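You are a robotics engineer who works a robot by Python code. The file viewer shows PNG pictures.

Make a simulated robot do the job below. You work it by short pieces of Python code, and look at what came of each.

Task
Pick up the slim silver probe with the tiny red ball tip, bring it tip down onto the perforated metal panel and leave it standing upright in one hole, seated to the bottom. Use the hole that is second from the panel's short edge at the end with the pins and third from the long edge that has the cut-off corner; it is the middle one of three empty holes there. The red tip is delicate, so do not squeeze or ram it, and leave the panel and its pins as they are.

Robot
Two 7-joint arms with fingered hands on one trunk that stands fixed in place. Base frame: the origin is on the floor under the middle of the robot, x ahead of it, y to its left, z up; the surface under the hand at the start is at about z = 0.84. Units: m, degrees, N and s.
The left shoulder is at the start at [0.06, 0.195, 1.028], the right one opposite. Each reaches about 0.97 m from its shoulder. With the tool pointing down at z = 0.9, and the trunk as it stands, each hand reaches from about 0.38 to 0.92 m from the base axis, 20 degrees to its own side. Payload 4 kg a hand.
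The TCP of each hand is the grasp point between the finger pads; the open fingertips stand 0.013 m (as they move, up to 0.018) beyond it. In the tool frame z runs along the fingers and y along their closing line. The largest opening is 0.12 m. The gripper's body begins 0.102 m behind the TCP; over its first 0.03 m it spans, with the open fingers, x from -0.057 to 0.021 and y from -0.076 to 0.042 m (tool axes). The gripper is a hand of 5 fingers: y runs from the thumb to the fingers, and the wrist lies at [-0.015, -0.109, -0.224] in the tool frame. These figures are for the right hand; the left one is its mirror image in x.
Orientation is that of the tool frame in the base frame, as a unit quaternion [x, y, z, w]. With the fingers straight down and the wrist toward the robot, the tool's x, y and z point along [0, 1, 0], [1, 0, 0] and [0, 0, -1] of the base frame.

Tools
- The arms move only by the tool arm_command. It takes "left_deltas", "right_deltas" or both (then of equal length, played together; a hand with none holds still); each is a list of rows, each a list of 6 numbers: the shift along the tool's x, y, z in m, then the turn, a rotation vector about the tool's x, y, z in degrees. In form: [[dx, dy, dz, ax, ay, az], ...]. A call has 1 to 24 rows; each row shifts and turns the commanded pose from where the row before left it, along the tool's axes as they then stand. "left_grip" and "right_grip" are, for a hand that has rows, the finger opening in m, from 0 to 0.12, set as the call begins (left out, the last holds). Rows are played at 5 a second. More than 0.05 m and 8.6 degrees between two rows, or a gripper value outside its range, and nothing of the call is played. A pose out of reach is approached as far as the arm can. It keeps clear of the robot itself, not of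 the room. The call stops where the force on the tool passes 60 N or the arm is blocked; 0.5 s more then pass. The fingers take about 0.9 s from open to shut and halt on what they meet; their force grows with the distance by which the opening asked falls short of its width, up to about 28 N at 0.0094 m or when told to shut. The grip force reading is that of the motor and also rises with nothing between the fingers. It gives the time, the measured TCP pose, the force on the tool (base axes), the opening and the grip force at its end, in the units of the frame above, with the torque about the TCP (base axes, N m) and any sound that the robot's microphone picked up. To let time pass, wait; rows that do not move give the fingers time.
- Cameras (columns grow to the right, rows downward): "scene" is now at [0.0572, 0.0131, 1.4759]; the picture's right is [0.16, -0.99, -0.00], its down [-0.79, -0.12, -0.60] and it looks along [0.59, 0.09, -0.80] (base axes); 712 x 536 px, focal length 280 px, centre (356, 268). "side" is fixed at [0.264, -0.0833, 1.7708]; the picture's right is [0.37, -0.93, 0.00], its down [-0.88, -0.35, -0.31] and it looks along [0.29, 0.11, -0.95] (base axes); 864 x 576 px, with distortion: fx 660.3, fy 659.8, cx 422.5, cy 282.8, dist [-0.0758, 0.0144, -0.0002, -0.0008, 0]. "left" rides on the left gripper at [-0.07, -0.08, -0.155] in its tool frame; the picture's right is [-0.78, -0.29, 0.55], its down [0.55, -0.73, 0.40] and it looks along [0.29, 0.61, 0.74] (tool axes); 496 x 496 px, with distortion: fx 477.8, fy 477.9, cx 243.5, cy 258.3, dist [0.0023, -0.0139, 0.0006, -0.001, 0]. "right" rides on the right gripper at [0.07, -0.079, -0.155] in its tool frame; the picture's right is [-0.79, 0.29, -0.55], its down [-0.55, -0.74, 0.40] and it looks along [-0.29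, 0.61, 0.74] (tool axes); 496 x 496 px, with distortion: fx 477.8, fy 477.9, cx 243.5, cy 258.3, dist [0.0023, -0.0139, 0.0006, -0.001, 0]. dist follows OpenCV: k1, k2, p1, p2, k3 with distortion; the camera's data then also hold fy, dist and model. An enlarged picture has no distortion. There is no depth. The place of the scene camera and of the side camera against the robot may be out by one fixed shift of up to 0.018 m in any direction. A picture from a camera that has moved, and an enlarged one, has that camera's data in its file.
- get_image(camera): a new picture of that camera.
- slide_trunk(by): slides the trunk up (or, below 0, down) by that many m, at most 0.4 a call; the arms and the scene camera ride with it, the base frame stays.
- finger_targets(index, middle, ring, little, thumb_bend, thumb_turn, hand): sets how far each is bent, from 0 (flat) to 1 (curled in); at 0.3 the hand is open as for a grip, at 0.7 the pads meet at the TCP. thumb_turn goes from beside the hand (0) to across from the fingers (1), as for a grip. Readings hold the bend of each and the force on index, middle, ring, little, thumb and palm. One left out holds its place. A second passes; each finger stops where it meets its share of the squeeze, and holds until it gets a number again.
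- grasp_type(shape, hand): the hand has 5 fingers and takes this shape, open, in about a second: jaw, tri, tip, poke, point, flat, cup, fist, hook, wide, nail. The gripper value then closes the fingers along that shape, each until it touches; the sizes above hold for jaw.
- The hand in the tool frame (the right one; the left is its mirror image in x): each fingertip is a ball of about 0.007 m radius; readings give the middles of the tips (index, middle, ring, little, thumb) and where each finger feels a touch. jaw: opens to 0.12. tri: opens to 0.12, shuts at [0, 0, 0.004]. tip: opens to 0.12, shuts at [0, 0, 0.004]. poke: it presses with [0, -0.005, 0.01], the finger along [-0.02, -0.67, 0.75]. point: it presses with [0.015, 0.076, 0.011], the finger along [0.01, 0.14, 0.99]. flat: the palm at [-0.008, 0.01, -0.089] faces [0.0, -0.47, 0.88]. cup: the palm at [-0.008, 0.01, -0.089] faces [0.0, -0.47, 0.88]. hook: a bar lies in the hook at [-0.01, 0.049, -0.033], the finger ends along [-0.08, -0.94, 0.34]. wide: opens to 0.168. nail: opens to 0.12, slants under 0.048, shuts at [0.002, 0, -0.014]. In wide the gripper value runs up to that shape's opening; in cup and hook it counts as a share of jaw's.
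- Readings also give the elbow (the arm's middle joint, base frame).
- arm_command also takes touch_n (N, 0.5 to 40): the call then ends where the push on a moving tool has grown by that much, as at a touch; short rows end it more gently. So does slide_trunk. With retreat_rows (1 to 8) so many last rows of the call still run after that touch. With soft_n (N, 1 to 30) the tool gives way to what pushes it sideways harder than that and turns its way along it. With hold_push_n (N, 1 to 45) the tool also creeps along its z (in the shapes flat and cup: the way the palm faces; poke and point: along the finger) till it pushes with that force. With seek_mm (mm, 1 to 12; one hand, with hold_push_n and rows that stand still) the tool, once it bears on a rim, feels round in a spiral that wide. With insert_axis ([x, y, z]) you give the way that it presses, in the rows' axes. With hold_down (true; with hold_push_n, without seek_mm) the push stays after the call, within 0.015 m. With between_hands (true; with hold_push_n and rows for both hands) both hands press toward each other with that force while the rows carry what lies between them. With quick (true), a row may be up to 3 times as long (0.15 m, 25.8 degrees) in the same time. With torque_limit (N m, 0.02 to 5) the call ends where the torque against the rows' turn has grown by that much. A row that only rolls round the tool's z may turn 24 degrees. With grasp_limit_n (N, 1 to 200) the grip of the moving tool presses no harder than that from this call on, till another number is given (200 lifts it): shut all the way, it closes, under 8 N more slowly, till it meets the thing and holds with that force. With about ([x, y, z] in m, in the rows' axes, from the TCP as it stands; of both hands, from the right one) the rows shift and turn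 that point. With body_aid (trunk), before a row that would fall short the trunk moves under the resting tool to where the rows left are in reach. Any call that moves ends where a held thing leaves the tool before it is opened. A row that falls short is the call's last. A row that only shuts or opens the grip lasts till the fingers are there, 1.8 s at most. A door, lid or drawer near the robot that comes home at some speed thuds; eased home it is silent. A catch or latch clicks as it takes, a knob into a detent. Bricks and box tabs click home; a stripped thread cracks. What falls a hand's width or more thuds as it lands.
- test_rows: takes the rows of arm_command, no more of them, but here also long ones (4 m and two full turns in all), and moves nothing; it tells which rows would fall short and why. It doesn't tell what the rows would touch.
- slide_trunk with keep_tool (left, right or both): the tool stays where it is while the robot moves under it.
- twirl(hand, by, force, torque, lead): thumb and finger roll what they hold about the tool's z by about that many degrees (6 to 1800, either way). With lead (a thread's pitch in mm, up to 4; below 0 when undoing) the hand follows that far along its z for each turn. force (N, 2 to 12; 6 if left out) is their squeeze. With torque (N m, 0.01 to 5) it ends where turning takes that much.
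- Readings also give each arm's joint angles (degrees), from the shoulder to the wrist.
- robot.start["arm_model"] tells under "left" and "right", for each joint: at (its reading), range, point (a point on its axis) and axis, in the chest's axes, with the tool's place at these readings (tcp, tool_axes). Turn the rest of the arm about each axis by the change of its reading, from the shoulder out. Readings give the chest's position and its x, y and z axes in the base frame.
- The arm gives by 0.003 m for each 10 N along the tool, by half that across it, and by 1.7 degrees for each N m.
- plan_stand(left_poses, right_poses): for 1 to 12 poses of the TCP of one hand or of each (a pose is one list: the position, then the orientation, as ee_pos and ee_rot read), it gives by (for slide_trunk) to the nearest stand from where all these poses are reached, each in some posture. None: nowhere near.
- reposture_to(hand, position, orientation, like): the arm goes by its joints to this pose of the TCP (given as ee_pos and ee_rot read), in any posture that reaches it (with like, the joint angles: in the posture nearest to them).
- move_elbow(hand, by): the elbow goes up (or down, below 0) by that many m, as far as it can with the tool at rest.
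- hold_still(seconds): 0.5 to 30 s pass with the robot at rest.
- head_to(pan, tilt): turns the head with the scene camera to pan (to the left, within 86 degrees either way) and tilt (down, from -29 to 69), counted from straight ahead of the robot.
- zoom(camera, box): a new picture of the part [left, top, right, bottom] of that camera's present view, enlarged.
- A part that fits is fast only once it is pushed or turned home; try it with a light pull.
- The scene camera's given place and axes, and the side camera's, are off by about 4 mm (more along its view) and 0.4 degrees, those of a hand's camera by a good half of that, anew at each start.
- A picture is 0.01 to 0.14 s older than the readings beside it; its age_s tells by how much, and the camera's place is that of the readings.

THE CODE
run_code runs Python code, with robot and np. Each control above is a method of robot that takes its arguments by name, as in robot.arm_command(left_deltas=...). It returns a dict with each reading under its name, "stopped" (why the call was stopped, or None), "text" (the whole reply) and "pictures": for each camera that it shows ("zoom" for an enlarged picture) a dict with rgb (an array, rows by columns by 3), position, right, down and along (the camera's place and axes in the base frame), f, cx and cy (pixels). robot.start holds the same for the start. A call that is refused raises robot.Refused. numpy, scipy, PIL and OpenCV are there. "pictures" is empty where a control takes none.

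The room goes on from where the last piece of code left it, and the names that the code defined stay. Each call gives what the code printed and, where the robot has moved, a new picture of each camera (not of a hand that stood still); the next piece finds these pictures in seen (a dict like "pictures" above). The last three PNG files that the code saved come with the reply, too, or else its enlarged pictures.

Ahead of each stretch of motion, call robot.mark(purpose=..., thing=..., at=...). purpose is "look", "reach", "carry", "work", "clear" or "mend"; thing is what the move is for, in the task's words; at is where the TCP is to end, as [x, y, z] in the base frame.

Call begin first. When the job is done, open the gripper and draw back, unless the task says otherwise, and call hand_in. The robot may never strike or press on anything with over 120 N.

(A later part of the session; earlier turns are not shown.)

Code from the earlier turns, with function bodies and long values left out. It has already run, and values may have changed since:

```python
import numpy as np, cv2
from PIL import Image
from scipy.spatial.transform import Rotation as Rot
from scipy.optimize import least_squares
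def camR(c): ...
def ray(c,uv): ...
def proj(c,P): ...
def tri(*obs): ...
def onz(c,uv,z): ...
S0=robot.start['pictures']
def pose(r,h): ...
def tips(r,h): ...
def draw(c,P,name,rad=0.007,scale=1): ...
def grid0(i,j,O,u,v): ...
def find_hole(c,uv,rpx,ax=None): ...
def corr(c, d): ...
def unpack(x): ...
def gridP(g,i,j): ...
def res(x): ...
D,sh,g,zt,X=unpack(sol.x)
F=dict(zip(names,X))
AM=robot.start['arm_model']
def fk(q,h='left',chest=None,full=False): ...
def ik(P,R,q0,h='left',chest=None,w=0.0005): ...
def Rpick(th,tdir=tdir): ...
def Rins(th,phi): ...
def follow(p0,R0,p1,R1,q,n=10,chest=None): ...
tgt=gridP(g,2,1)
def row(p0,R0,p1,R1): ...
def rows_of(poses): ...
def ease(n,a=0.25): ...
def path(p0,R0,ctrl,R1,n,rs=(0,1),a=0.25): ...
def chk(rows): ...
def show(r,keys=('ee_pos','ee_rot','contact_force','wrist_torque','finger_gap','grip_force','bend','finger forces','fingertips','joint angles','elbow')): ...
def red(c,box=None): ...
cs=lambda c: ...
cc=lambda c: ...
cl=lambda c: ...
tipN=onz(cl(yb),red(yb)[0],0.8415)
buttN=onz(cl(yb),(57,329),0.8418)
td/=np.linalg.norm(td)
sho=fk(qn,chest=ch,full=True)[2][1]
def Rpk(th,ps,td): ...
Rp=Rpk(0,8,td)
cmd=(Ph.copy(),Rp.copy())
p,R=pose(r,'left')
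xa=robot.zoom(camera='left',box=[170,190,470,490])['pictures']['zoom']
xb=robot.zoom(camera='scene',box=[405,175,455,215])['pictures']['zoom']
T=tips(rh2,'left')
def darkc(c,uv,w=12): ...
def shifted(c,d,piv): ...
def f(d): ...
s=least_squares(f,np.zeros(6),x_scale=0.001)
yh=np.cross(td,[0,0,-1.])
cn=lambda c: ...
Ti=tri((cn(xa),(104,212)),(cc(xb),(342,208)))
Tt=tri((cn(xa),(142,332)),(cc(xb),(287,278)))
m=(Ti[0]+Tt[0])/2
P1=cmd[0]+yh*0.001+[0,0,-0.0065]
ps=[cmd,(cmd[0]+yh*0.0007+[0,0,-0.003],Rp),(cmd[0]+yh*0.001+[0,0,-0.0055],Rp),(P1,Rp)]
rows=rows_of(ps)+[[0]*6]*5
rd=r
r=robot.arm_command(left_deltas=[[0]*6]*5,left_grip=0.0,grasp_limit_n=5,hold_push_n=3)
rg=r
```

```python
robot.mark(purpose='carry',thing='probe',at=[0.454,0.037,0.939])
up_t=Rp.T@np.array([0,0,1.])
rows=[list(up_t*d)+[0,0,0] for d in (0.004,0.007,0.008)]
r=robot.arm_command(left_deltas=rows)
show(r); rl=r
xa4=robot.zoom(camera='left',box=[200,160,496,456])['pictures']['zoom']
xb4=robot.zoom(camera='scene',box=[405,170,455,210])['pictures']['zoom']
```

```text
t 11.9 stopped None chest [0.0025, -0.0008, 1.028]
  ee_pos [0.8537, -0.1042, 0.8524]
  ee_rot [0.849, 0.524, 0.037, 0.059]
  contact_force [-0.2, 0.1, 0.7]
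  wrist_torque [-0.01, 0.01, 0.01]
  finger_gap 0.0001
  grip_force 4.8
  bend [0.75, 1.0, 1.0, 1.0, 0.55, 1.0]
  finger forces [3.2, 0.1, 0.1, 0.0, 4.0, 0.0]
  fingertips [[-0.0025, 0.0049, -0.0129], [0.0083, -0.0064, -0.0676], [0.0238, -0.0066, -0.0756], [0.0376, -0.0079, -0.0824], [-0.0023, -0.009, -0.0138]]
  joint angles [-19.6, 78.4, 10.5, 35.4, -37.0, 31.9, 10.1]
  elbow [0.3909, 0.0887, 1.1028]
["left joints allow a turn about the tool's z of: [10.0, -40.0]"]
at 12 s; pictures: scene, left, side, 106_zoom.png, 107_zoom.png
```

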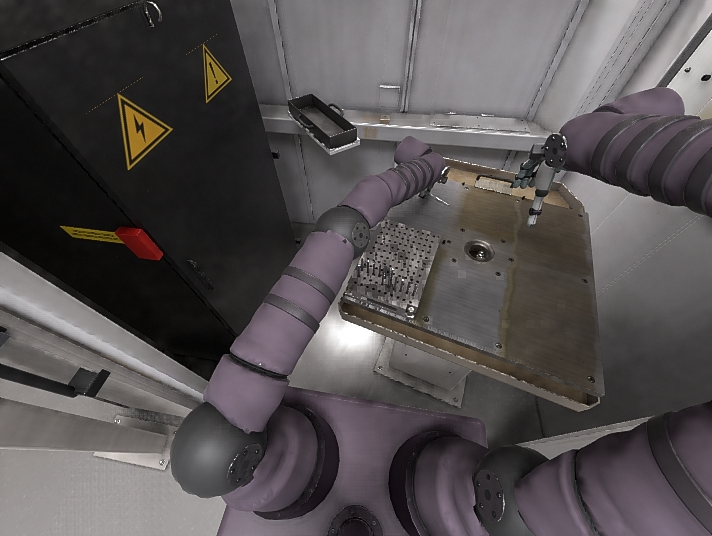

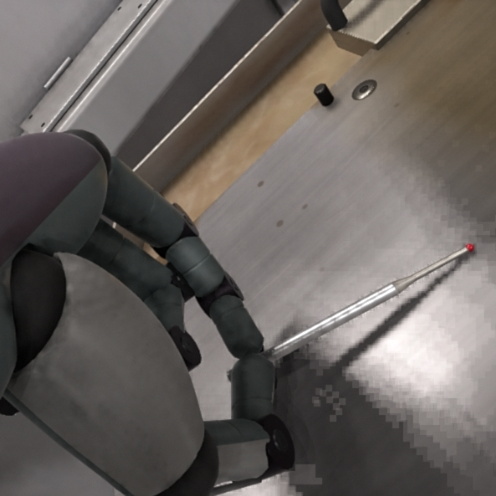

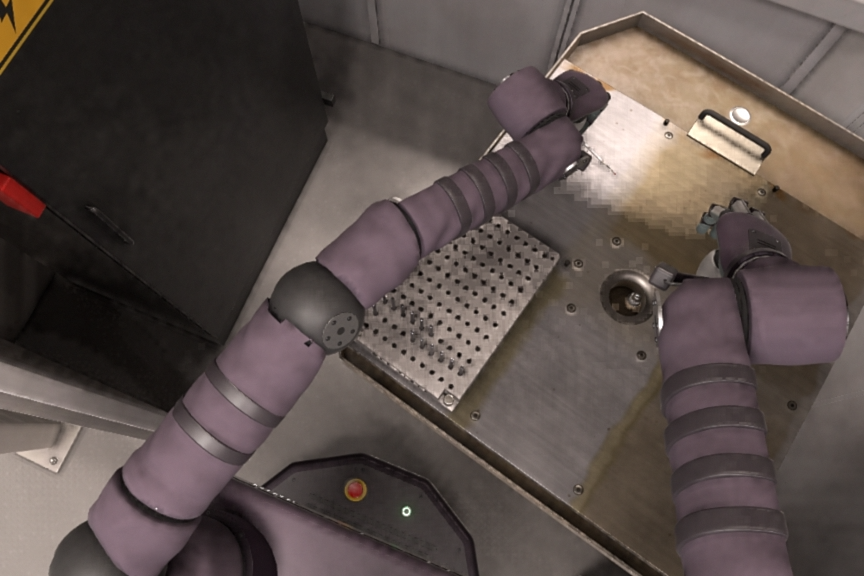

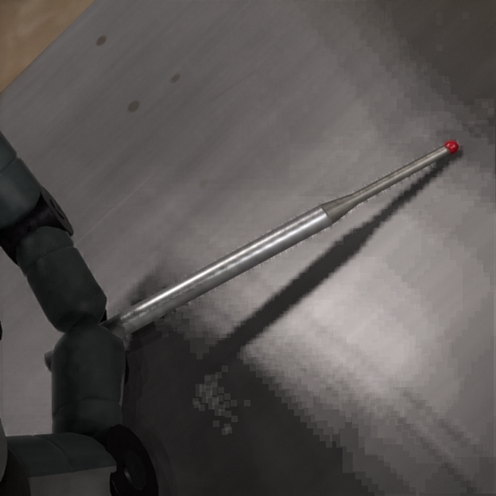

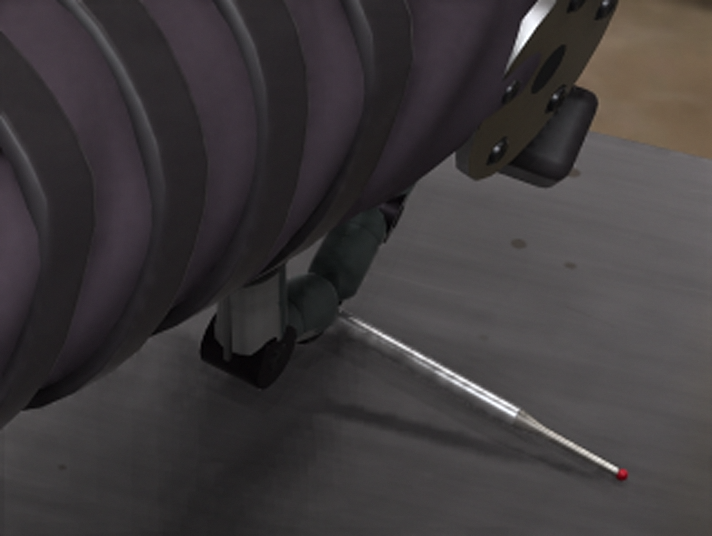

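```python
cr=lambda c:corr(c,D['right'])
p,R=pose(rl,'left')
Rn=robot.get_image(camera='right')['pictures']['right']
pc=p+R@np.array([-0.002,-0.002,-0.008]);uv=proj(cr(Rn),pc)[0];print(uv)
u0=max(0,uv[0]-41);v0=uv[1]-41
w1=robot.zoom(camera='right',box=[float(u0),float(v0),float(u0+82),float(v0+82)])['pictures']['zoom']
w2=robot.zoom(camera='left',box=[215,315,298,398])['pictures']['zoom']
w3=robot.zoom(camera='side',box=[540,110,684,206])['pictures']['zoom']
def enh(c,name,crop=None,k=2,gam=0.55):
    im=c['rgb'] if crop is None else c['rgb'][crop[1]:crop[3],crop[0]:crop[2]]
    im=(255*(im/255.)**gam).astype(np.uint8)
    Image.fromarray(cv2.resize(im,None,fx=k,fy=k,interpolation=cv2.INTER_CUBIC)).save(name)
enh(w1,'a.png');enh(w2,'b.png');enh(xb4,'c.png',(180,190,440,410),4)
print(red(w3),red(xb4),red(xa4))
print(tri((cs(w3),red(w3)[0]),(cc(xb4),red(xb4)[0])),tri((cs(w3),red(w3)[0]),(cl(xa4),red(xa4)[0])))
```

```text
[42.3476 69.5389]
(array([444.1463, 384.1829]), array([11, 11, 82], dtype=int32)) (array([621.8692, 474.5607]), array([ 12,  12, 107], dtype=int32)) (array([451.7388, 146.2015]), array([ 14,  14, 134], dtype=int32))
(array([ 0.8196, -0.1847,  0.8407]), [0.0001, 0.0001]) (array([ 0.8207, -0.1848,  0.8399]), [0.0005, 0.0005])
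at 12 s; pictures: a.png, b.png, c.png
```

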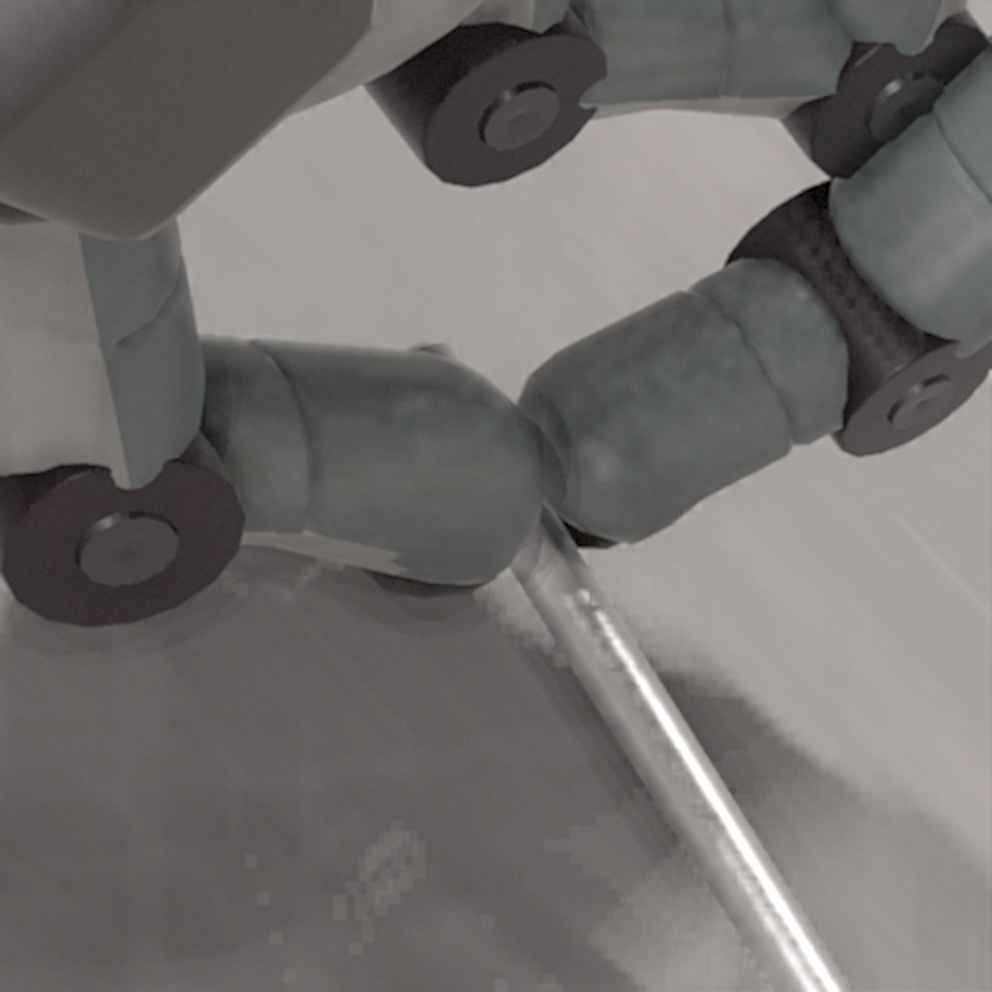

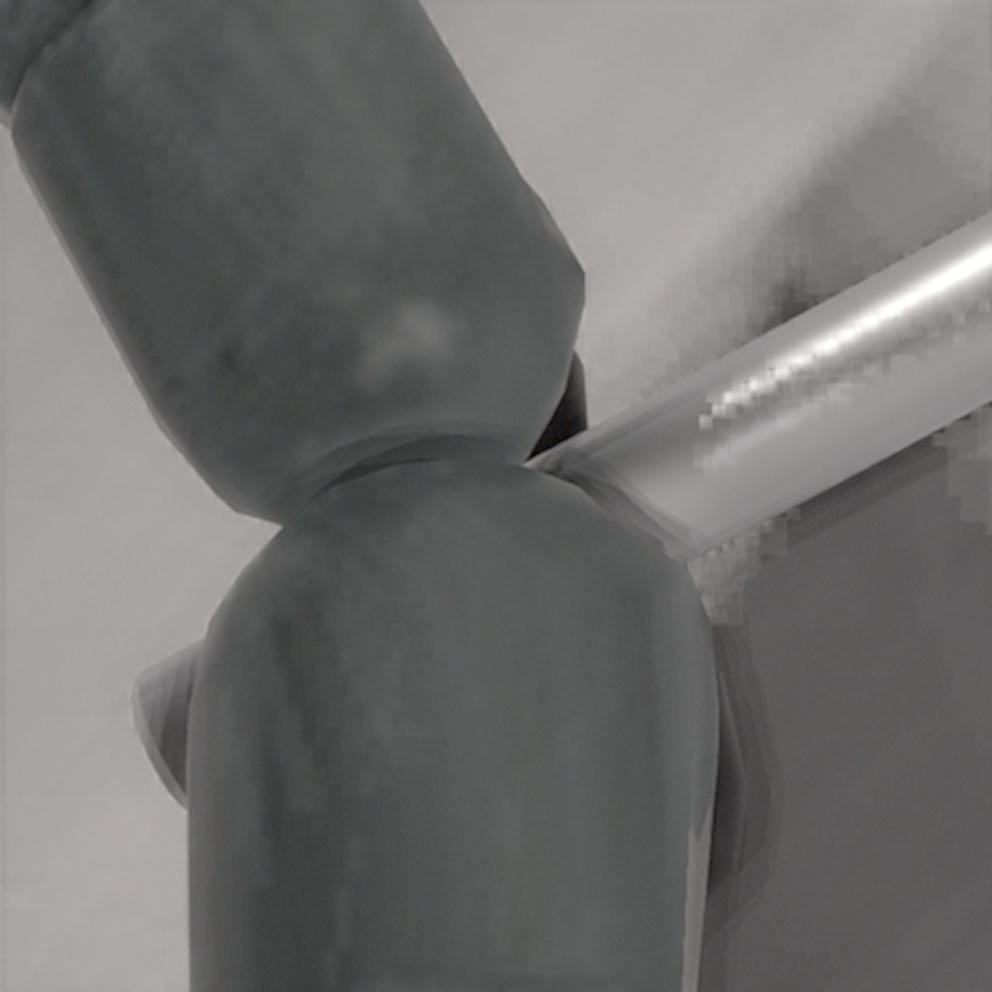

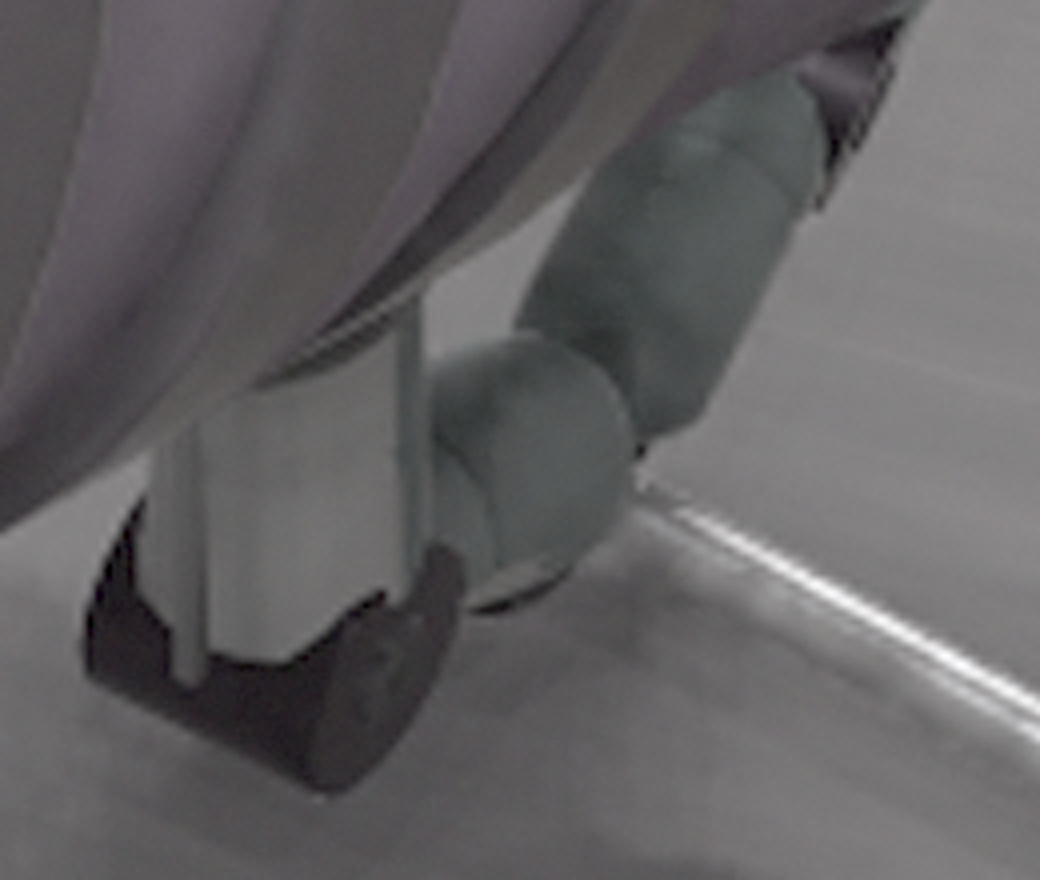

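```python
for rr in (rd,rg,rl):
    print('\n'.join(l for l in rr['text'].split('\n') if not l.startswith('right_')));print()
tipT=onz(cs(w3),red(w3)[0],0.8409);print(tipT)
def plane(c,a,b):
    o,d1=ray(c,a);_,d2=ray(c,b);n=np.cross(d1,d2);n/=np.linalg.norm(n);return o,n
# shaft centre line
print('butt',tri((cl(w2),(82,360)),(cr(w1),(212,183))))
print('idx',tri((cl(w2),(195,175)),(cr(w1),(300,225))),'thumb',tri((cl(w2),(225,360)),(cr(w1),(218,235))))
```

```text
time: 9.0
left_ee_pos: [0.8543, -0.1041, 0.8353]
left_ee_rot: [0.849, 0.524, 0.038, 0.059]
left_contact_force: [-1.3, 0.5, 3.8]
left_mean force: [-0.74, 0.54, 2.96]
left_wrist_torque: [0.05, 0.0, 0.02]
left_finger_gap: 0.0157
left_grip_force: 0.0
left_shape: nail
left_bend: [0.72, 0.93, 0.95, 0.96, 0.53, 1.0]
left_finger forces: [0.1, 0.0, 0.0, 0.0, 3.7, 0.0]
left_fingertips: [[-0.0009, 0.015, -0.0123], [0.0081, -0.0071, -0.0564], [0.0239, -0.0094, -0.0659], [0.0368, -0.0111, -0.0731], [-0.0018, -0.0149, -0.015]]
left_touch: [-, -, -, -, [0.0009, -0.0192, -0.0066]]
left_joint angles: [-19.3, 79.7, 10.0, 35.6, -37.2, 30.3, 10.5]
left_elbow: [0.3885, 0.0889, 1.0951]
left joints allow a turn about the tool's z of: [10.0, -40.0]
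trunk travel left (down, up): [-0.45, 0.14]
chest position: [0.0022, -0.0007, 1.028]
chest axes: [[1.0, 0.0, -0.0021], [0.0, 1.0, 0.0009], [0.0021, -0.0009, 1.0]]
head pan, tilt: [8.9, 53.0]

time: 10.8
left_ee_pos: [0.8538, -0.1046, 0.8348]
left_ee_rot: [0.849, 0.524, 0.037, 0.059]
left_contact_force: [-0.7, 0.2, 2.2]
left_mean force: [-0.24, 0.31, 2.47]
left_wrist_torque: [0.02, 0.04, 0.03]
left_finger_gap: 0.0001
left_grip_force: 5.1
left_shape: nail
left_bend: [0.74, 0.99, 1.0, 1.0, 0.54, 1.0]
left_finger forces: [4.2, 0.0, 0.1, 0.0, 7.3, 0.0]
left_fingertips: [[-0.0025, 0.0049, -0.0129], [0.0082, -0.0071, -0.0657], [0.0246, -0.0086, -0.0748], [0.0369, -0.0092, -0.0809], [-0.0023, -0.009, -0.0138]]
left_touch: [[0.0008, -0.0001, -0.0089], -, -, -, [0.0009, -0.0074, -0.0065]]
left_joint angles: [-19.3, 79.5, 9.7, 36.0, -37.1, 30.0, 10.7]
left_elbow: [0.3903, 0.0902, 1.0958]
left joints allow a turn about the tool's z of: [10.0, -40.0]
trunk travel left (down, up): [-0.45, 0.14]
chest position: [0.0023, -0.0008, 1.028]
chest axes: [[1.0, 0.0, -0.0022], [0.0, 1.0, 0.0009], [0.0022, -0.0009, 1.0]]
head pan, tilt: [8.9, 53.0]

time: 11.9
left_ee_pos: [0.8537, -0.1042, 0.8524]
left_ee_rot: [0.849, 0.524, 0.037, 0.059]
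left_contact_force: [-0.2, 0.1, 0.7]
left_wrist_torque: [-0.01, 0.01, 0.01]
left_finger_gap: 0.0001
left_grip_force: 4.8
left_shape: nail
left_bend: [0.75, 1.0, 1.0, 1.0, 0.55, 1.0]
left_finger forces: [3.2, 0.1, 0.1, 0.0, 4.0, 0.0]
left_fingertips: [[-0.0025, 0.0049, -0.0129], [0.0083, -0.0064, -0.0676], [0.0238, -0.0066, -0.0756], [0.0376, -0.0079, -0.0824], [-0.0023, -0.009, -0.0138]]
left_touch: [[0.0012, -0.0001, -0.0081], -, -, -, [-0.0004, -0.0052, -0.0084]]
left_joint angles: [-19.6, 78.4, 10.5, 35.4, -37.0, 31.9, 10.1]
left_elbow: [0.3909, 0.0887, 1.1028]
left joints allow a turn about the tool's z of: [10.0, -40.0]
trunk travel left (down, up): [-0.45, 0.14]
chest position: [0.0025, -0.0008, 1.028]
chest axes: [[1.0, 0.0, -0.0025], [0.0, 1.0, 0.001], [0.0025, -0.001, 1.0]]
head pan, tilt: [8.9, 53.0]

[ 0.8195 -0.1846  0.8409]
butt (array([ 0.8542, -0.0959,  0.8636]), [0.0009, 0.0009])
idx (array([ 0.8521, -0.1096,  0.8686]), [0.0002, 0.0002]) thumb (array([ 0.8443, -0.1022,  0.8651]), [0.0005, 0.0005])
at 12 s; pictures: none, as the robot has not moved
```

```python
keys=('ee_pos','ee_rot','mean force','contact_force','finger_gap','grip_force','finger forces','fingertips','touch','joint angles','elbow')
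rows=[list(up_t*d)+[0,0,0] for d in (0.006,0.008,0.008,0.006)]
r=robot.arm_command(left_deltas=rows)
show(r,keys); rl2=r
xa5=robot.zoom(camera='left',box=[200,160,496,456])['pictures']['zoom']
xb5=robot.zoom(camera='scene',box=[405,170,455,210])['pictures']['zoom']
w5=robot.zoom(camera='side',box=[540,110,684,206])['pictures']['zoom']
print(red(w5),red(xb5),red(xa5))
p,R=pose(r,'left')
X=tri((cs(w5),red(w5)[0]),(cc(xb5),red(xb5)[0]),(cl(xa5),red(xa5)[0]));print(X,R.T@(X[0]-p))
```

```text
t 13.3 stopped None chest [0.0025, -0.0008, 1.028]
  ee_pos [0.853, -0.1046, 0.8797]
  ee_rot [0.849, 0.523, 0.036, 0.058]
  mean force None
  contact_force [1.1, -0.4, -0.7]
  finger_gap 0.0001
  grip_force 4.9
  finger forces [3.2, 0.0, 0.0, 0.1, 4.2, 0.0]
  fingertips [[-0.0025, 0.0049, -0.0129], [0.0083, -0.0064, -0.0676], [0.0238, -0.0066, -0.0756], [0.0376, -0.0079, -0.0824], [-0.0023, -0.009, -0.0138]]
  touch [[-0.0002, 0.0, -0.0084], None, None, None, [-0.0001, -0.004, -0.0079]]
  joint angles [-20.2, 77.2, 11.9, 33.6, -37.0, 35.1, 9.0]
  elbow [0.3859, 0.0885, 1.1082]
["left joints allow a turn about the tool's z of: [10.0, -40.0]"]
(array([464.3553, 341.8816]), array([11, 10, 76], dtype=int32)) (array([640.4242, 404.2323]), array([12, 11, 99], dtype=int32)) (array([450.5315, 162.7928]), array([ 13,  13, 111], dtype=int32))
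(array([ 0.8221, -0.1843,  0.8607]), [0.0008, 0.0001, 0.0009]) [-0.0851  0.0056  0.0199]
at 13 s; pictures: scene, left, side, 114_zoom.png, 115_zoom.png, 116_zoom.png
```

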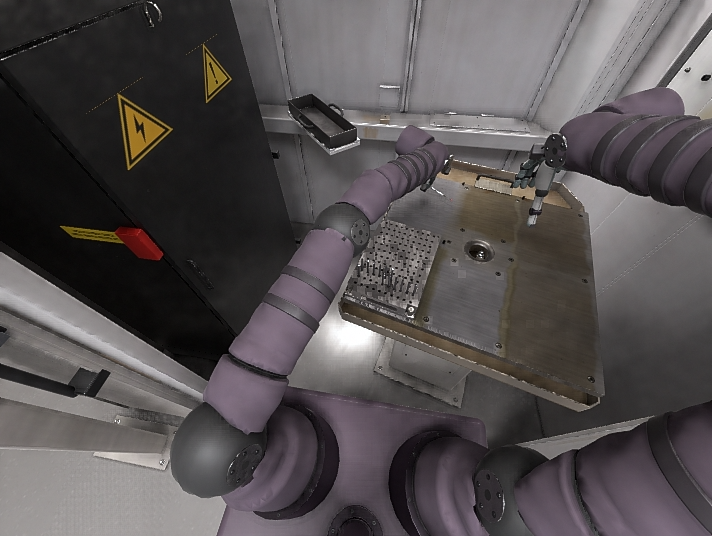

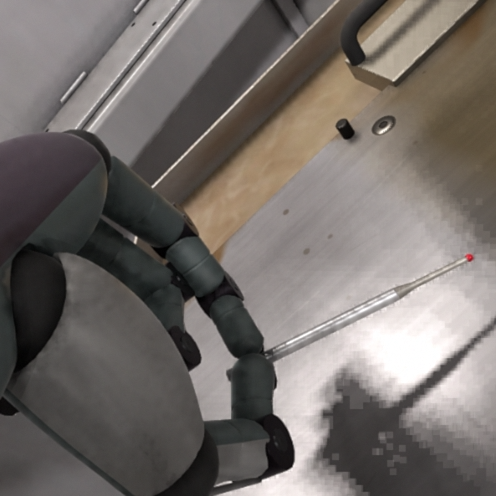

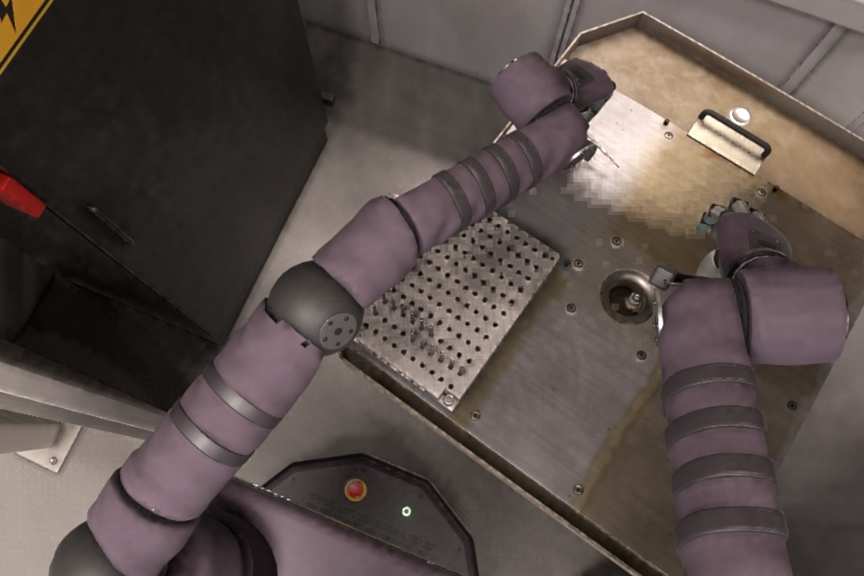

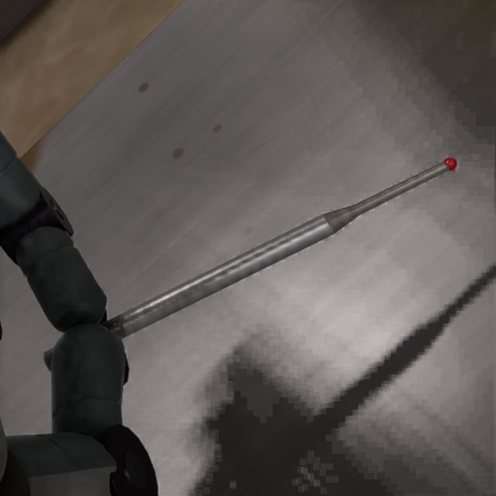

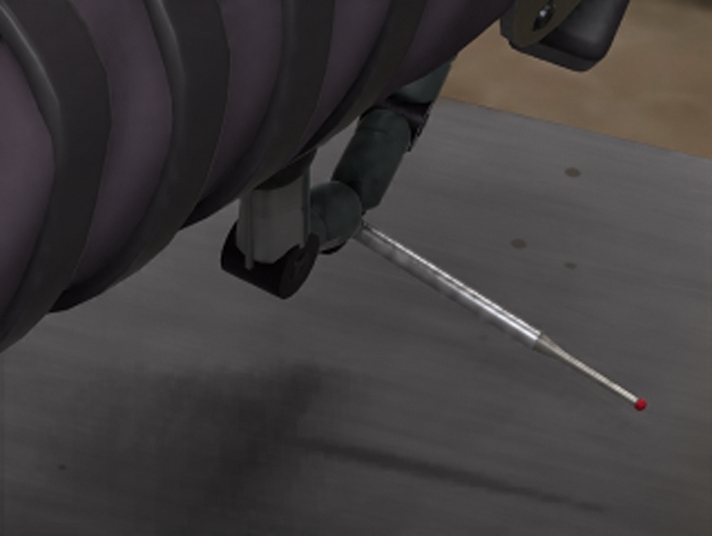

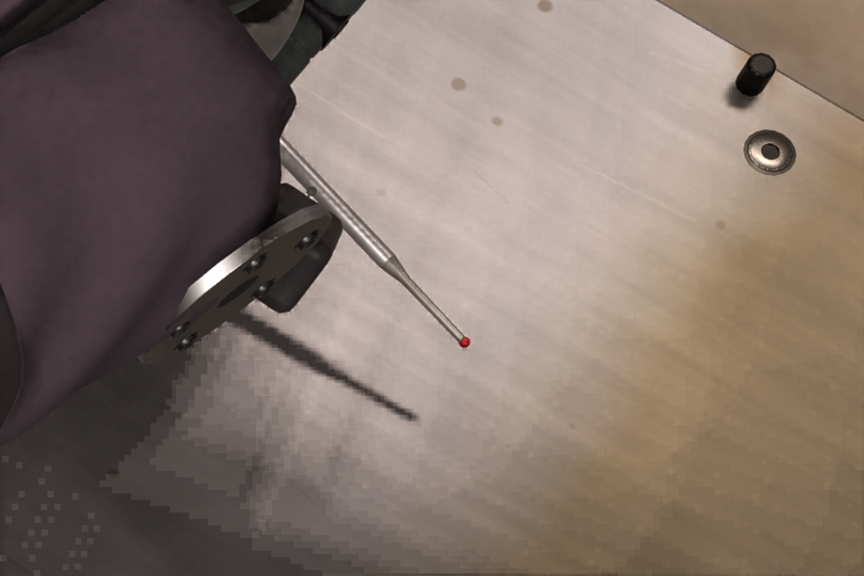

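```python
o1=robot.zoom(camera='scene',box=[0,200,300,500])['pictures']['zoom']
o2=robot.zoom(camera='side',box=[0,150,330,520])['pictures']['zoom']
```

```text
at 13 s; pictures: 118_zoom.png, 119_zoom.png
```

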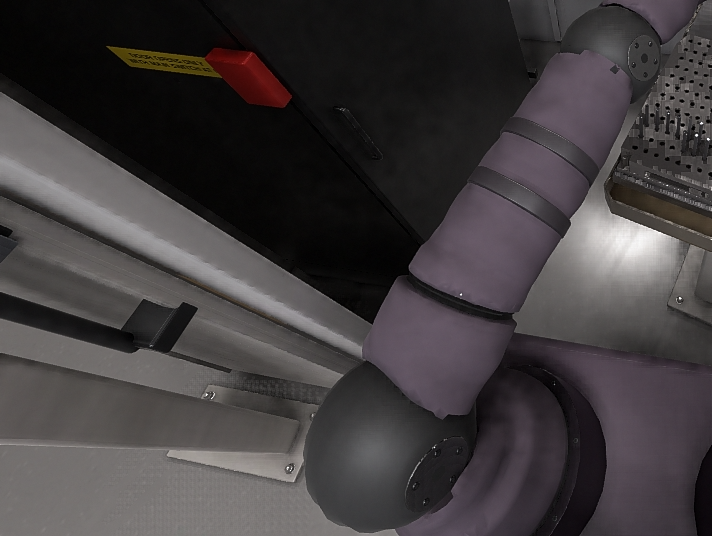

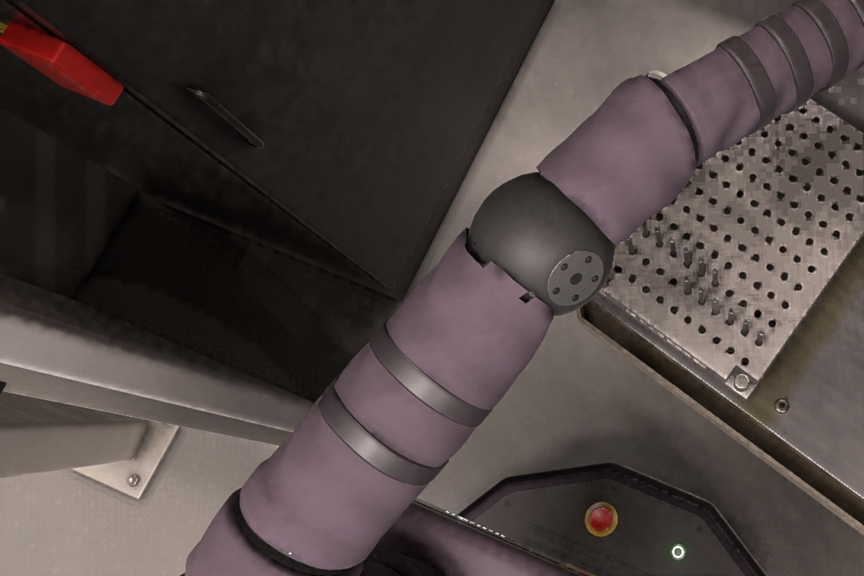

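```python
print('red lower',tri((cc(o1),(291,96)),(cs(o2),(123,87))))
print('red lower2',tri((cc(o1),(284,107)),(cs(o2),(114,104))))
print('red upper',tri((cc(o1),(254,53)),(cs(o2),(62,41))))
print('handle',tri((cc(o1),(379,157)),(cs(o2),(260,144))),tri((cc(o1),(340,109)),(cs(o2),(192,89))))
print('foot bolt',tri((cc(o1),(289,468)),(cs(o2),(133,480))))
# vertical edges: intersect the two view planes
def edge(c1,a1,b1,c2,a2,b2,zs=(0.3,0.9,1.2)):
    o_1,n1=plane(c1,a1,b1);o_2,n2=plane(c2,a2,b2)
    return [np.linalg.solve(np.array([n1,n2,[0,0,1]]),[n1@o_1,n2@o_2,z]).round(3) for z in zs]
print('frame far edge',edge(cc(o1),(0,92),(370,322),cs(o2),(0,313),(310,402)))
print('frame near edge',edge(cc(o1),(0,190),(360,358),cs(o2),(0,363),(290,446)))
print('post',edge(cc(o1),(0,440),(290,455),cs(o2),(0,477),(135,455)))
print('cab corner',edge(cc(o1),(200,0),(420,245),cs(o2),(125,88),(400,295)))
print('frame foot',onz(cs(S0['side']),(217,437),0.1),onz(cs(S0['side']),(217,437),0.0))
```

```text
red lower (array([0.4202, 0.556 , 0.9325]), [0.0, 0.0])
red lower2 (array([0.4029, 0.5576, 0.929 ]), [0.0004, 0.0004])
red upper (array([0.4223, 0.5608, 1.015 ]), [0.0021, 0.0021])
handle (array([0.458 , 0.5373, 0.721 ]), [0.0009, 0.0009]) (array([0.4595, 0.5465, 0.856 ]), [0.0024, 0.0024])
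foot bolt (array([-0.0251,  0.8428,  0.0263]), [0.0001, 0.0001])
frame far edge [array([0.214, 0.487, 0.3  ]), array([0.207, 0.474, 0.9  ]), array([0.203, 0.467, 1.2  ])]
frame near edge [array([0.153, 0.442, 0.3  ]), array([0.163, 0.508, 0.9  ]), array([0.168, 0.541, 1.2  ])]
post [array([-0.002,  0.801,  0.3  ]), array([0.003, 0.607, 0.9  ]), array([0.005, 0.51 , 1.2  ])]
cab corner [array([0.429, 0.574, 0.3  ]), array([0.424, 0.57 , 0.9  ]), array([0.422, 0.569, 1.2  ])]
frame foot [0.1996 0.4446 0.1   ] [0.1961 0.4764 0.    ]
at 13 s; pictures: none, as the robot has not moved
```

```python
p,R=pose(rl2,'left');qn=np.array(rl2['left_joint angles']);ch=np.array(rl2['chest position'])
tip_t=np.array([-0.0851,0.0056,0.0199]);pin_t=np.array([0.0,-0.002,-0.008])
ax_t=(tip_t-pin_t)/np.linalg.norm(tip_t-pin_t)
def Rvert(phi,ax=None):
    ax=ax_t if ax is None else ax
    e3=-ax; e1=np.array([0,0,1.])-ax*ax[2]; e1/=np.linalg.norm(e1); Bt=np.c_[e1,np.cross(e3,e1),e3]
    h=np.array([np.cos(np.radians(phi)),np.sin(np.radians(phi)),0]);Bw=np.c_[h,np.cross([0,0,1.],h),[0,0,1.]]
    return Bw@Bt.T
def clearance(q):
    _,_,J=fk(q,chest=ch,full=True)
    seg=np.r_[np.linspace(J[1],J[3],12),np.linspace(J[3],J[4],5),np.linspace(J[4],J[5],10)]
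    def box(P,x0,x1,y0): return np.hypot(np.maximum(0,np.maximum(x0-P[:,0],P[:,0]-x1)),np.maximum(0,y0-P[:,1]))
    return round(float(box(seg,0.14,0.215,0.465).min()-0.07),3),round(float(box(seg,0.40,1.2,0.53).min()-0.07),3)
def ik_el(P,Rr,sw,q0):
    w=P+Rr@np.array([0.015,-0.109,-0.224]);a=(w-sho)/np.linalg.norm(w-sho)
    l=np.cross([0,0,1.],a);l/=np.linalg.norm(l);u=np.cross(a,l);n=-l*np.sin(np.radians(sw))+u*np.cos(np.radians(sw))
    rg=np.array(AM['left']['range'])
    def f(q):
        p_,r_,J=fk(q,chest=ch,full=True)
        return np.r_[(p_-P)*10,Rot.from_matrix(r_@Rr.T).as_rotvec()*2,5*(J[3]-sho)@n]
    s=least_squares(f,q0,bounds=(rg[:,0]-20,rg[:,1]+20));return s.x,s.cost
for phi in (-60,-75,-90,-100):
    R2=Rvert(phi)
    for zt_ in (0.945,0.85):
        P2=np.r_[tgt[:2],zt_]-R2@tip_t;q=np.array([60,85,105,115,-27,75,-125.])
        for sw in (0,30,50,70,90):
            q,c=ik_el(P2,R2,sw,q);print(phi,zt_,sw,q.round(0),round(c,5),fk(q,chest=ch,full=True)[2][3].round(2),clearance(q))
```

```text
-60 0.945 0 [  72.   66.  107.  128.  -18.   52. -137.] 0.0 [0.19 0.52 1.07] (-0.07, 0.073)
-60 0.945 30 [  70.   39.   92.  121.   16.   53. -170.] 0.0 [0.17 0.47 1.22] (-0.07, 0.102)
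-60 0.945 50 [  59.   22.   71.  117.   37.   61. -189.] 0.0 [0.17 0.4  1.29] (-0.009, 0.138)
-60 0.945 70 [  24.   12.   32.  114.   47.   70. -192.] 0.0218 [0.16 0.33 1.34] (0.062, 0.18)
-60 0.945 90 [ -42.   15.  -41.  109.   56.   81. -192.] 0.09831 [0.17 0.25 1.36] (0.144, 0.219)
-60 0.85 0 [  73.   72.   95.  131.  -26.   48. -144.] 0.0 [0.19 0.52 1.03] (-0.07, 0.071)
-60 0.85 30 [  65.   46.   78.  124.   11.   47. -179.] 0.0 [0.2  0.48 1.18] (-0.07, 0.079)
-60 0.85 50 [  52.   33.   61.  120.   29.   53. -192.] 0.00767 [0.21 0.43 1.25] (-0.031, 0.107)
-60 0.85 70 [  32.   24.   40.  116.   37.   59. -192.] 0.08166 [0.22 0.37 1.3 ] (0.029, 0.148)
-60 0.85 90 [  -4.   21.    1.  111.   46.   69. -192.] 0.22656 [0.22 0.29 1.33] (0.105, 0.204)
-75 0.945 0 [  63.   66.  102.  115.  -12.   69. -147.] 0.0 [0.24 0.5  1.08] (-0.063, 0.047)
-75 0.945 30 [  58.   42.   82.  110.   14.   70. -174.] 0.0 [0.22 0.46 1.21] (-0.06, 0.081)
-75 0.945 50 [  44.   27.   57.  107.   31.   76. -190.] 0.0 [0.21 0.39 1.28] (0.003, 0.123)
-75 0.945 70 [  18.   20.   27.  103.   39.   83. -192.] 0.02481 [0.21 0.33 1.32] (0.063, 0.168)
-75 0.945 90 [ -17.   21.  -12.   99.   47.   92. -192.] 0.11239 [0.22 0.27 1.34] (0.13, 0.216)
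-75 0.85 0 [  65.   73.   92.  119.  -20.   66. -154.] 0.0 [0.24 0.5  1.03] (-0.064, 0.045)
-75 0.85 30 [  56.   49.   72.  113.    8.   64. -181.] 0.0 [0.24 0.46 1.17] (-0.041, 0.066)
-75 0.85 50 [  42.   37.   54.  110.   22.   68. -192.] 0.00609 [0.25 0.41 1.23] (-0.004, 0.1)
-75 0.85 70 [  26.   31.   36.  106.   29.   73. -192.] 0.07629 [0.26 0.36 1.27] (0.045, 0.14)
-75 0.85 90 [   4.   30.   12.  101.   36.   80. -192.] 0.22014 [0.27 0.3  1.29] (0.104, 0.187)
-90 0.945 0 [  54.   68.   97.  103.   -9.   85. -154.] 0.0 [0.28 0.47 1.08] (-0.016, 0.045)
-90 0.945 30 [  47.   45.   74.   99.   12.   86. -177.] 0.0 [0.26 0.43 1.2 ] (-0.008, 0.081)
-90 0.945 50 [  31.   33.   48.   97.   25.   91. -191.] 0.0 [0.26 0.37 1.26] (0.033, 0.127)
-90 0.945 70 [  14.   29.   27.   93.   32.   96. -192.] 0.03011 [0.26 0.32 1.29] (0.079, 0.169)
-90 0.945 90 [  -6.   30.    3.   88.   39.  103. -192.] 0.12289 [0.27 0.27 1.31] (0.132, 0.212)
-90 0.85 0 [  56.   74.   89.  107.  -17.   83. -160.] 0.0 [0.28 0.47 1.03] (-0.019, 0.042)
-90 0.85 30 [  46.   52.   66.  103.    5.   80. -183.] 0.0 [0.29 0.43 1.16] (0.003, 0.067)
-90 0.85 50 [  34.   43.   49.  100.   16.   83. -192.] 0.00756 [0.29 0.39 1.21] (0.038, 0.104)
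-90 0.85 70 [  21.   39.   35.   96.   21.   87. -192.] 0.07821 [0.3  0.34 1.24] (0.076, 0.14)
-90 0.85 90 [   7.   39.   20.   91.   27.   93. -192.] 0.21592 [0.31 0.3  1.26] (0.121, 0.178)
-100 0.945 0 [  47.   69.   94.   96.   -8.   96. -157.] 0.0 [0.31 0.44 1.08] (0.017, 0.052)
-100 0.945 30 [  39.   48.   70.   92.   10.   96. -178.] 0.0 [0.29 0.41 1.19] (0.028, 0.088)
-100 0.945 50 [  24.   37.   45.   90.   22.  100. -192.] 3e-05 [0.29 0.35 1.25] (0.063, 0.136)
-100 0.945 70 [  11.   35.   29.   86.   28.  104. -192.] 0.03504 [0.29 0.31 1.27] (0.1, 0.173)
-100 0.945 90 [  -3.   36.   11.   81.   33.  111. -192.] 0.12801 [0.3  0.27 1.28] (0.143, 0.211)
-100 0.85 0 [  50.   75.   87.  100.  -16.   93. -163.] 0.0 [0.31 0.44 1.03] (0.013, 0.048)
-100 0.85 30 [  39.   55.   63.   96.    3.   90. -185.] 0.0 [0.31 0.41 1.15] (0.036, 0.076)
-100 0.85 50 [  29.   47.   48.   93.   11.   92. -192.] 0.0103 [0.32 0.37 1.2 ] (0.066, 0.11)
-100 0.85 70 [  18.   44.   36.   90.   17.   96. -192.] 0.0828 [0.32 0.33 1.22] (0.099, 0.143)
-100 0.85 90 [   8.   46.   25.   84.   21.  101. -192.] 0.21366 [0.34 0.29 1.23] (0.134, 0.177)
at 13 s; pictures: none, as the robot has not moved
```

```python
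def clearance(q):
    _,_,J=fk(q,chest=ch,full=True)
    seg=np.r_[np.linspace(J[1],J[3],12),np.linspace(J[3],J[4],5),np.linspace(J[4],J[5],10)]
    def box(P,x0,x1,y0): return np.hypot(np.maximum(0,np.maximum(x0-P[:,0],P[:,0]-x1)),np.maximum(0,y0-P[:,1]))
    return round(float(box(seg,0.14,0.21,0.47).min()-0.052),3),round(float(box(seg,0.40,1.2,0.535).min()-0.052),3)
for phi in (-75,-90,-100,-110,-118):
    R2=Rvert(phi)
    for zt_ in (0.945,0.85):
        P2=np.r_[tgt[:2],zt_]-R2@tip_t;q=np.array([60,85,105,115,-27,75,-125.])
        for sw in (0,-20,-40,-55):
            q,c=ik_el(P2,R2,sw,q);print(phi,zt_,sw,q.round(0),round(c,5),fk(q,chest=ch,full=True)[2][3].round(2),clearance(q))
print('flipped')
for phi in (-45,-60,-75,-90):
    R2=Rvert(phi)
    for zt_ in (0.945,0.85):
        P2=np.r_[tgt[:2],zt_]-R2@tip_t;q=np.array([0,25,10,105,-130,-80,-50.])
        for sw in (90,70):
            q,c=ik_el(P2,R2,sw,q);print(phi,zt_,sw,q.round(0),round(c,5),fk(q,chest=ch,full=True)[2][3].round(2),clearance(q))
```

```text
-75 0.945 0 [  63.   66.  102.  115.  -12.   69. -147.] 0.0 [0.24 0.5  1.08] (-0.04, 0.07)
-75 0.945 -20 [  61.   83.  111.  118.  -28.   75. -132.] 0.0 [0.26 0.48 0.98] (-0.019, 0.069)
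-75 0.945 -40 [  56.   99.  120.  120.  -40.   84. -118.] 0.0 [0.28 0.44 0.9 ] (0.022, 0.089)
-75 0.945 -55 [  51.  110.  129.  121.  -47.   93. -110.] 0.0 [0.3  0.39 0.85] (0.068, 0.121)
-75 0.85 0 [  65.   73.   92.  119.  -20.   66. -154.] 0.0 [0.24 0.5  1.03] (-0.041, 0.067)
-75 0.85 -20 [  66.   89.  101.  121.  -35.   74. -139.] 0.0 [0.24 0.49 0.93] (-0.036, 0.076)
-75 0.85 -40 [  64.  106.  110.  123.  -47.   85. -127.] 0.0 [0.24 0.44 0.85] (-0.005, 0.104)
-75 0.85 -55 [  60.  118.  119.  124.  -54.   95. -119.] 0.0 [0.25 0.38 0.8 ] (0.043, 0.137)
-90 0.945 0 [  54.   68.   97.  103.   -9.   85. -154.] 0.0 [0.28 0.47 1.08] (0.009, 0.067)
-90 0.945 -20 [  53.   83.  109.  106.  -22.   90. -139.] 0.0 [0.3  0.45 0.99] (0.028, 0.069)
-90 0.945 -40 [  49.   98.  120.  108.  -33.   97. -126.] 0.0 [0.32 0.41 0.91] (0.064, 0.095)
-90 0.945 -55 [  43.  109.  130.  109.  -39.  105. -116.] 0.0 [0.33 0.36 0.87] (0.103, 0.133)
-90 0.85 0 [  56.   74.   89.  107.  -17.   83. -160.] 0.0 [0.28 0.47 1.03] (0.006, 0.064)
-90 0.85 -20 [  57.   90.  100.  109.  -29.   89. -146.] 0.0 [0.28 0.46 0.94] (0.013, 0.074)
-90 0.85 -40 [  55.  106.  112.  111.  -40.   99. -134.] 0.0 [0.29 0.41 0.86] (0.044, 0.106)
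-90 0.85 -55 [  51.  117.  121.  112.  -46.  107. -125.] 0.0 [0.29 0.36 0.82] (0.082, 0.143)
-100 0.945 0 [  47.   69.   94.   96.   -8.   96. -157.] 0.0 [0.31 0.44 1.08] (0.042, 0.074)
-100 0.945 -20 [  47.   84.  107.   98.  -19.  100. -143.] 0.0 [0.33 0.43 1.  ] (0.058, 0.079)
-100 0.945 -40 [  43.   98.  120.  100.  -29.  107. -129.] 0.0 [0.34 0.39 0.93] (0.091, 0.108)
-100 0.945 -55 [  38.  108.  131.  101.  -35.  113. -119.] 0.0 [0.35 0.34 0.88] (0.126, 0.148)
-100 0.85 0 [  50.   75.   87.  100.  -16.   93. -163.] 0.0 [0.31 0.44 1.03] (0.038, 0.071)
-100 0.85 -20 [  51.   90.  100.  102.  -27.   99. -150.] 0.0 [0.31 0.43 0.95] (0.047, 0.081)
-100 0.85 -40 [  49.  105.  112.  103.  -36.  108. -137.] 0.0 [0.31 0.39 0.87] (0.075, 0.115)
-100 0.85 -55 [  45.  116.  123.  104.  -42.  116. -128.] 0.0 [0.31 0.34 0.83] (0.11, 0.155)
-110 0.945 0 [  40.   71.   92.   89.   -8.  106. -159.] 0.0 [0.34 0.41 1.08] (0.075, 0.088)
-110 0.945 -20 [  41.   84.  106.   91.  -17.  110. -145.] 0.0 [0.35 0.4  1.  ] (0.089, 0.095)
-110 0.945 -40 [  37.   98.  120.   92.  -25.  116. -131.] 0.0 [0.36 0.36 0.94] (0.119, 0.128)
-110 0.945 -55 [  32.  107.  131.   93.  -30.  121. -121.] 0.0 [0.37 0.32 0.9 ] (0.149, 0.169)
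-110 0.85 0 [  43.   77.   86.   92.  -16.  104. -166.] 0.0 [0.34 0.42 1.03] (0.071, 0.083)
-110 0.85 -20 [  45.   91.   99.   94.  -25.  109. -153.] 0.0 [0.34 0.4  0.95] (0.078, 0.095)
-110 0.85 -40 [  43.  105.  113.   96.  -33.  117. -139.] 0.0 [0.34 0.36 0.88] (0.105, 0.131)
-110 0.85 -55 [  39.  115.  124.   96.  -38.  124. -130.] 0.0 [0.34 0.32 0.84] (0.136, 0.172)
-118 0.945 0 [  35.   72.   91.   83.   -7.  114. -161.] 0.0 [0.36 0.38 1.08] (0.101, 0.106)
-118 0.945 -20 [  36.   85.  105.   85.  -16.  118. -147.] 0.0 [0.37 0.37 1.01] (0.113, 0.115)
-118 0.945 -40 [  33.   98.  120.   86.  -23.  123. -132.] 0.0 [0.37 0.34 0.94] (0.138, 0.149)
-118 0.945 -55 [  28.  107.  132.   87.  -27.  128. -121.] 0.0 [0.38 0.3  0.91] (0.166, 0.188)
-118 0.85 0 [  38.   78.   85.   87.  -16.  112. -168.] 0.0 [0.36 0.39 1.03] (0.096, 0.1)
-118 0.85 -20 [  40.   92.   99.   89.  -24.  117. -155.] 0.0 [0.36 0.38 0.96] (0.103, 0.111)
-118 0.85 -40 [  38.  105.  113.   90.  -31.  124. -141.] 0.0 [0.35 0.34 0.89] (0.127, 0.147)
-118 0.85 -55 [  34.  115.  125.   91.  -35.  131. -130.] 0.0 [0.35 0.3  0.85] (0.156, 0.187)
flipped
-45 0.945 90 [ -77.   20.  -91.  145. -104.  -79.  -52.] 0.0 [0.12 0.21 1.38] (0.19, 0.232)
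-45 0.945 70 [ -29.    2.  -37.  144. -113.  -61.  -46.] 0.0 [0.11 0.31 1.36] (0.108, 0.225)
-45 0.85 90 [-41.  25. -56. 147. -99. -75. -69.] 0.0 [0.21 0.22 1.35] (0.191, 0.232)
-45 0.85 70 [   9.   16.   -4.  147. -107.  -57.  -65.] 0.0 [0.19 0.33 1.33] (0.09, 0.211)
-60 0.945 90 [ -55.   22.  -72.  133. -118.  -89.  -52.] 0.0 [0.17 0.21 1.36] (0.185, 0.222)
-60 0.945 70 [  -3.   10.  -14.  133. -127.  -74.  -44.] 0.0 [0.16 0.31 1.35] (0.103, 0.201)
-60 0.85 90 [ -31.   29.  -50.  136. -116.  -83.  -66.] 0.0 [0.24 0.23 1.33] (0.191, 0.222)
-60 0.85 70 [   8.   22.   -8.  135. -126.  -68.  -57.] 0.0 [0.22 0.33 1.31] (0.091, 0.185)
-75 0.945 90 [ -40.   26.  -58.  121. -129.  -99.  -54.] 0.0 [0.21 0.22 1.35] (0.195, 0.228)
-75 0.945 70 [  -1.   18.  -12.  120. -138.  -86.  -43.] 0.0 [0.21 0.31 1.33] (0.108, 0.189)
-75 0.85 90 [ -25.   34.  -45.  123. -129.  -92.  -65.] 0.0 [0.27 0.22 1.31] (0.201, 0.228)
-75 0.85 70 [   6.   28.   -9.  122. -139.  -79.  -54.] 0.0 [0.26 0.32 1.29] (0.107, 0.173)
-90 0.945 90 [ -32.   32.  -49.  109. -138. -109.  -57.] 0.0 [0.25 0.21 1.33] (0.211, 0.248)
-90 0.945 70 [  -2.   26.  -11.  108. -146.  -99.  -45.] 0.0 [0.25 0.3  1.31] (0.126, 0.19)
-90 0.85 90 [ -22.   40.  -41.  111. -139. -101.  -65.] 0.0 [0.3  0.21 1.29] (0.211, 0.246)
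-90 0.85 70 [   3.   35.  -10.  110. -149.  -91.  -53.] 0.0 [0.29 0.3  1.27] (0.136, 0.182)
at 13 s; pictures: none, as the robot has not moved
```

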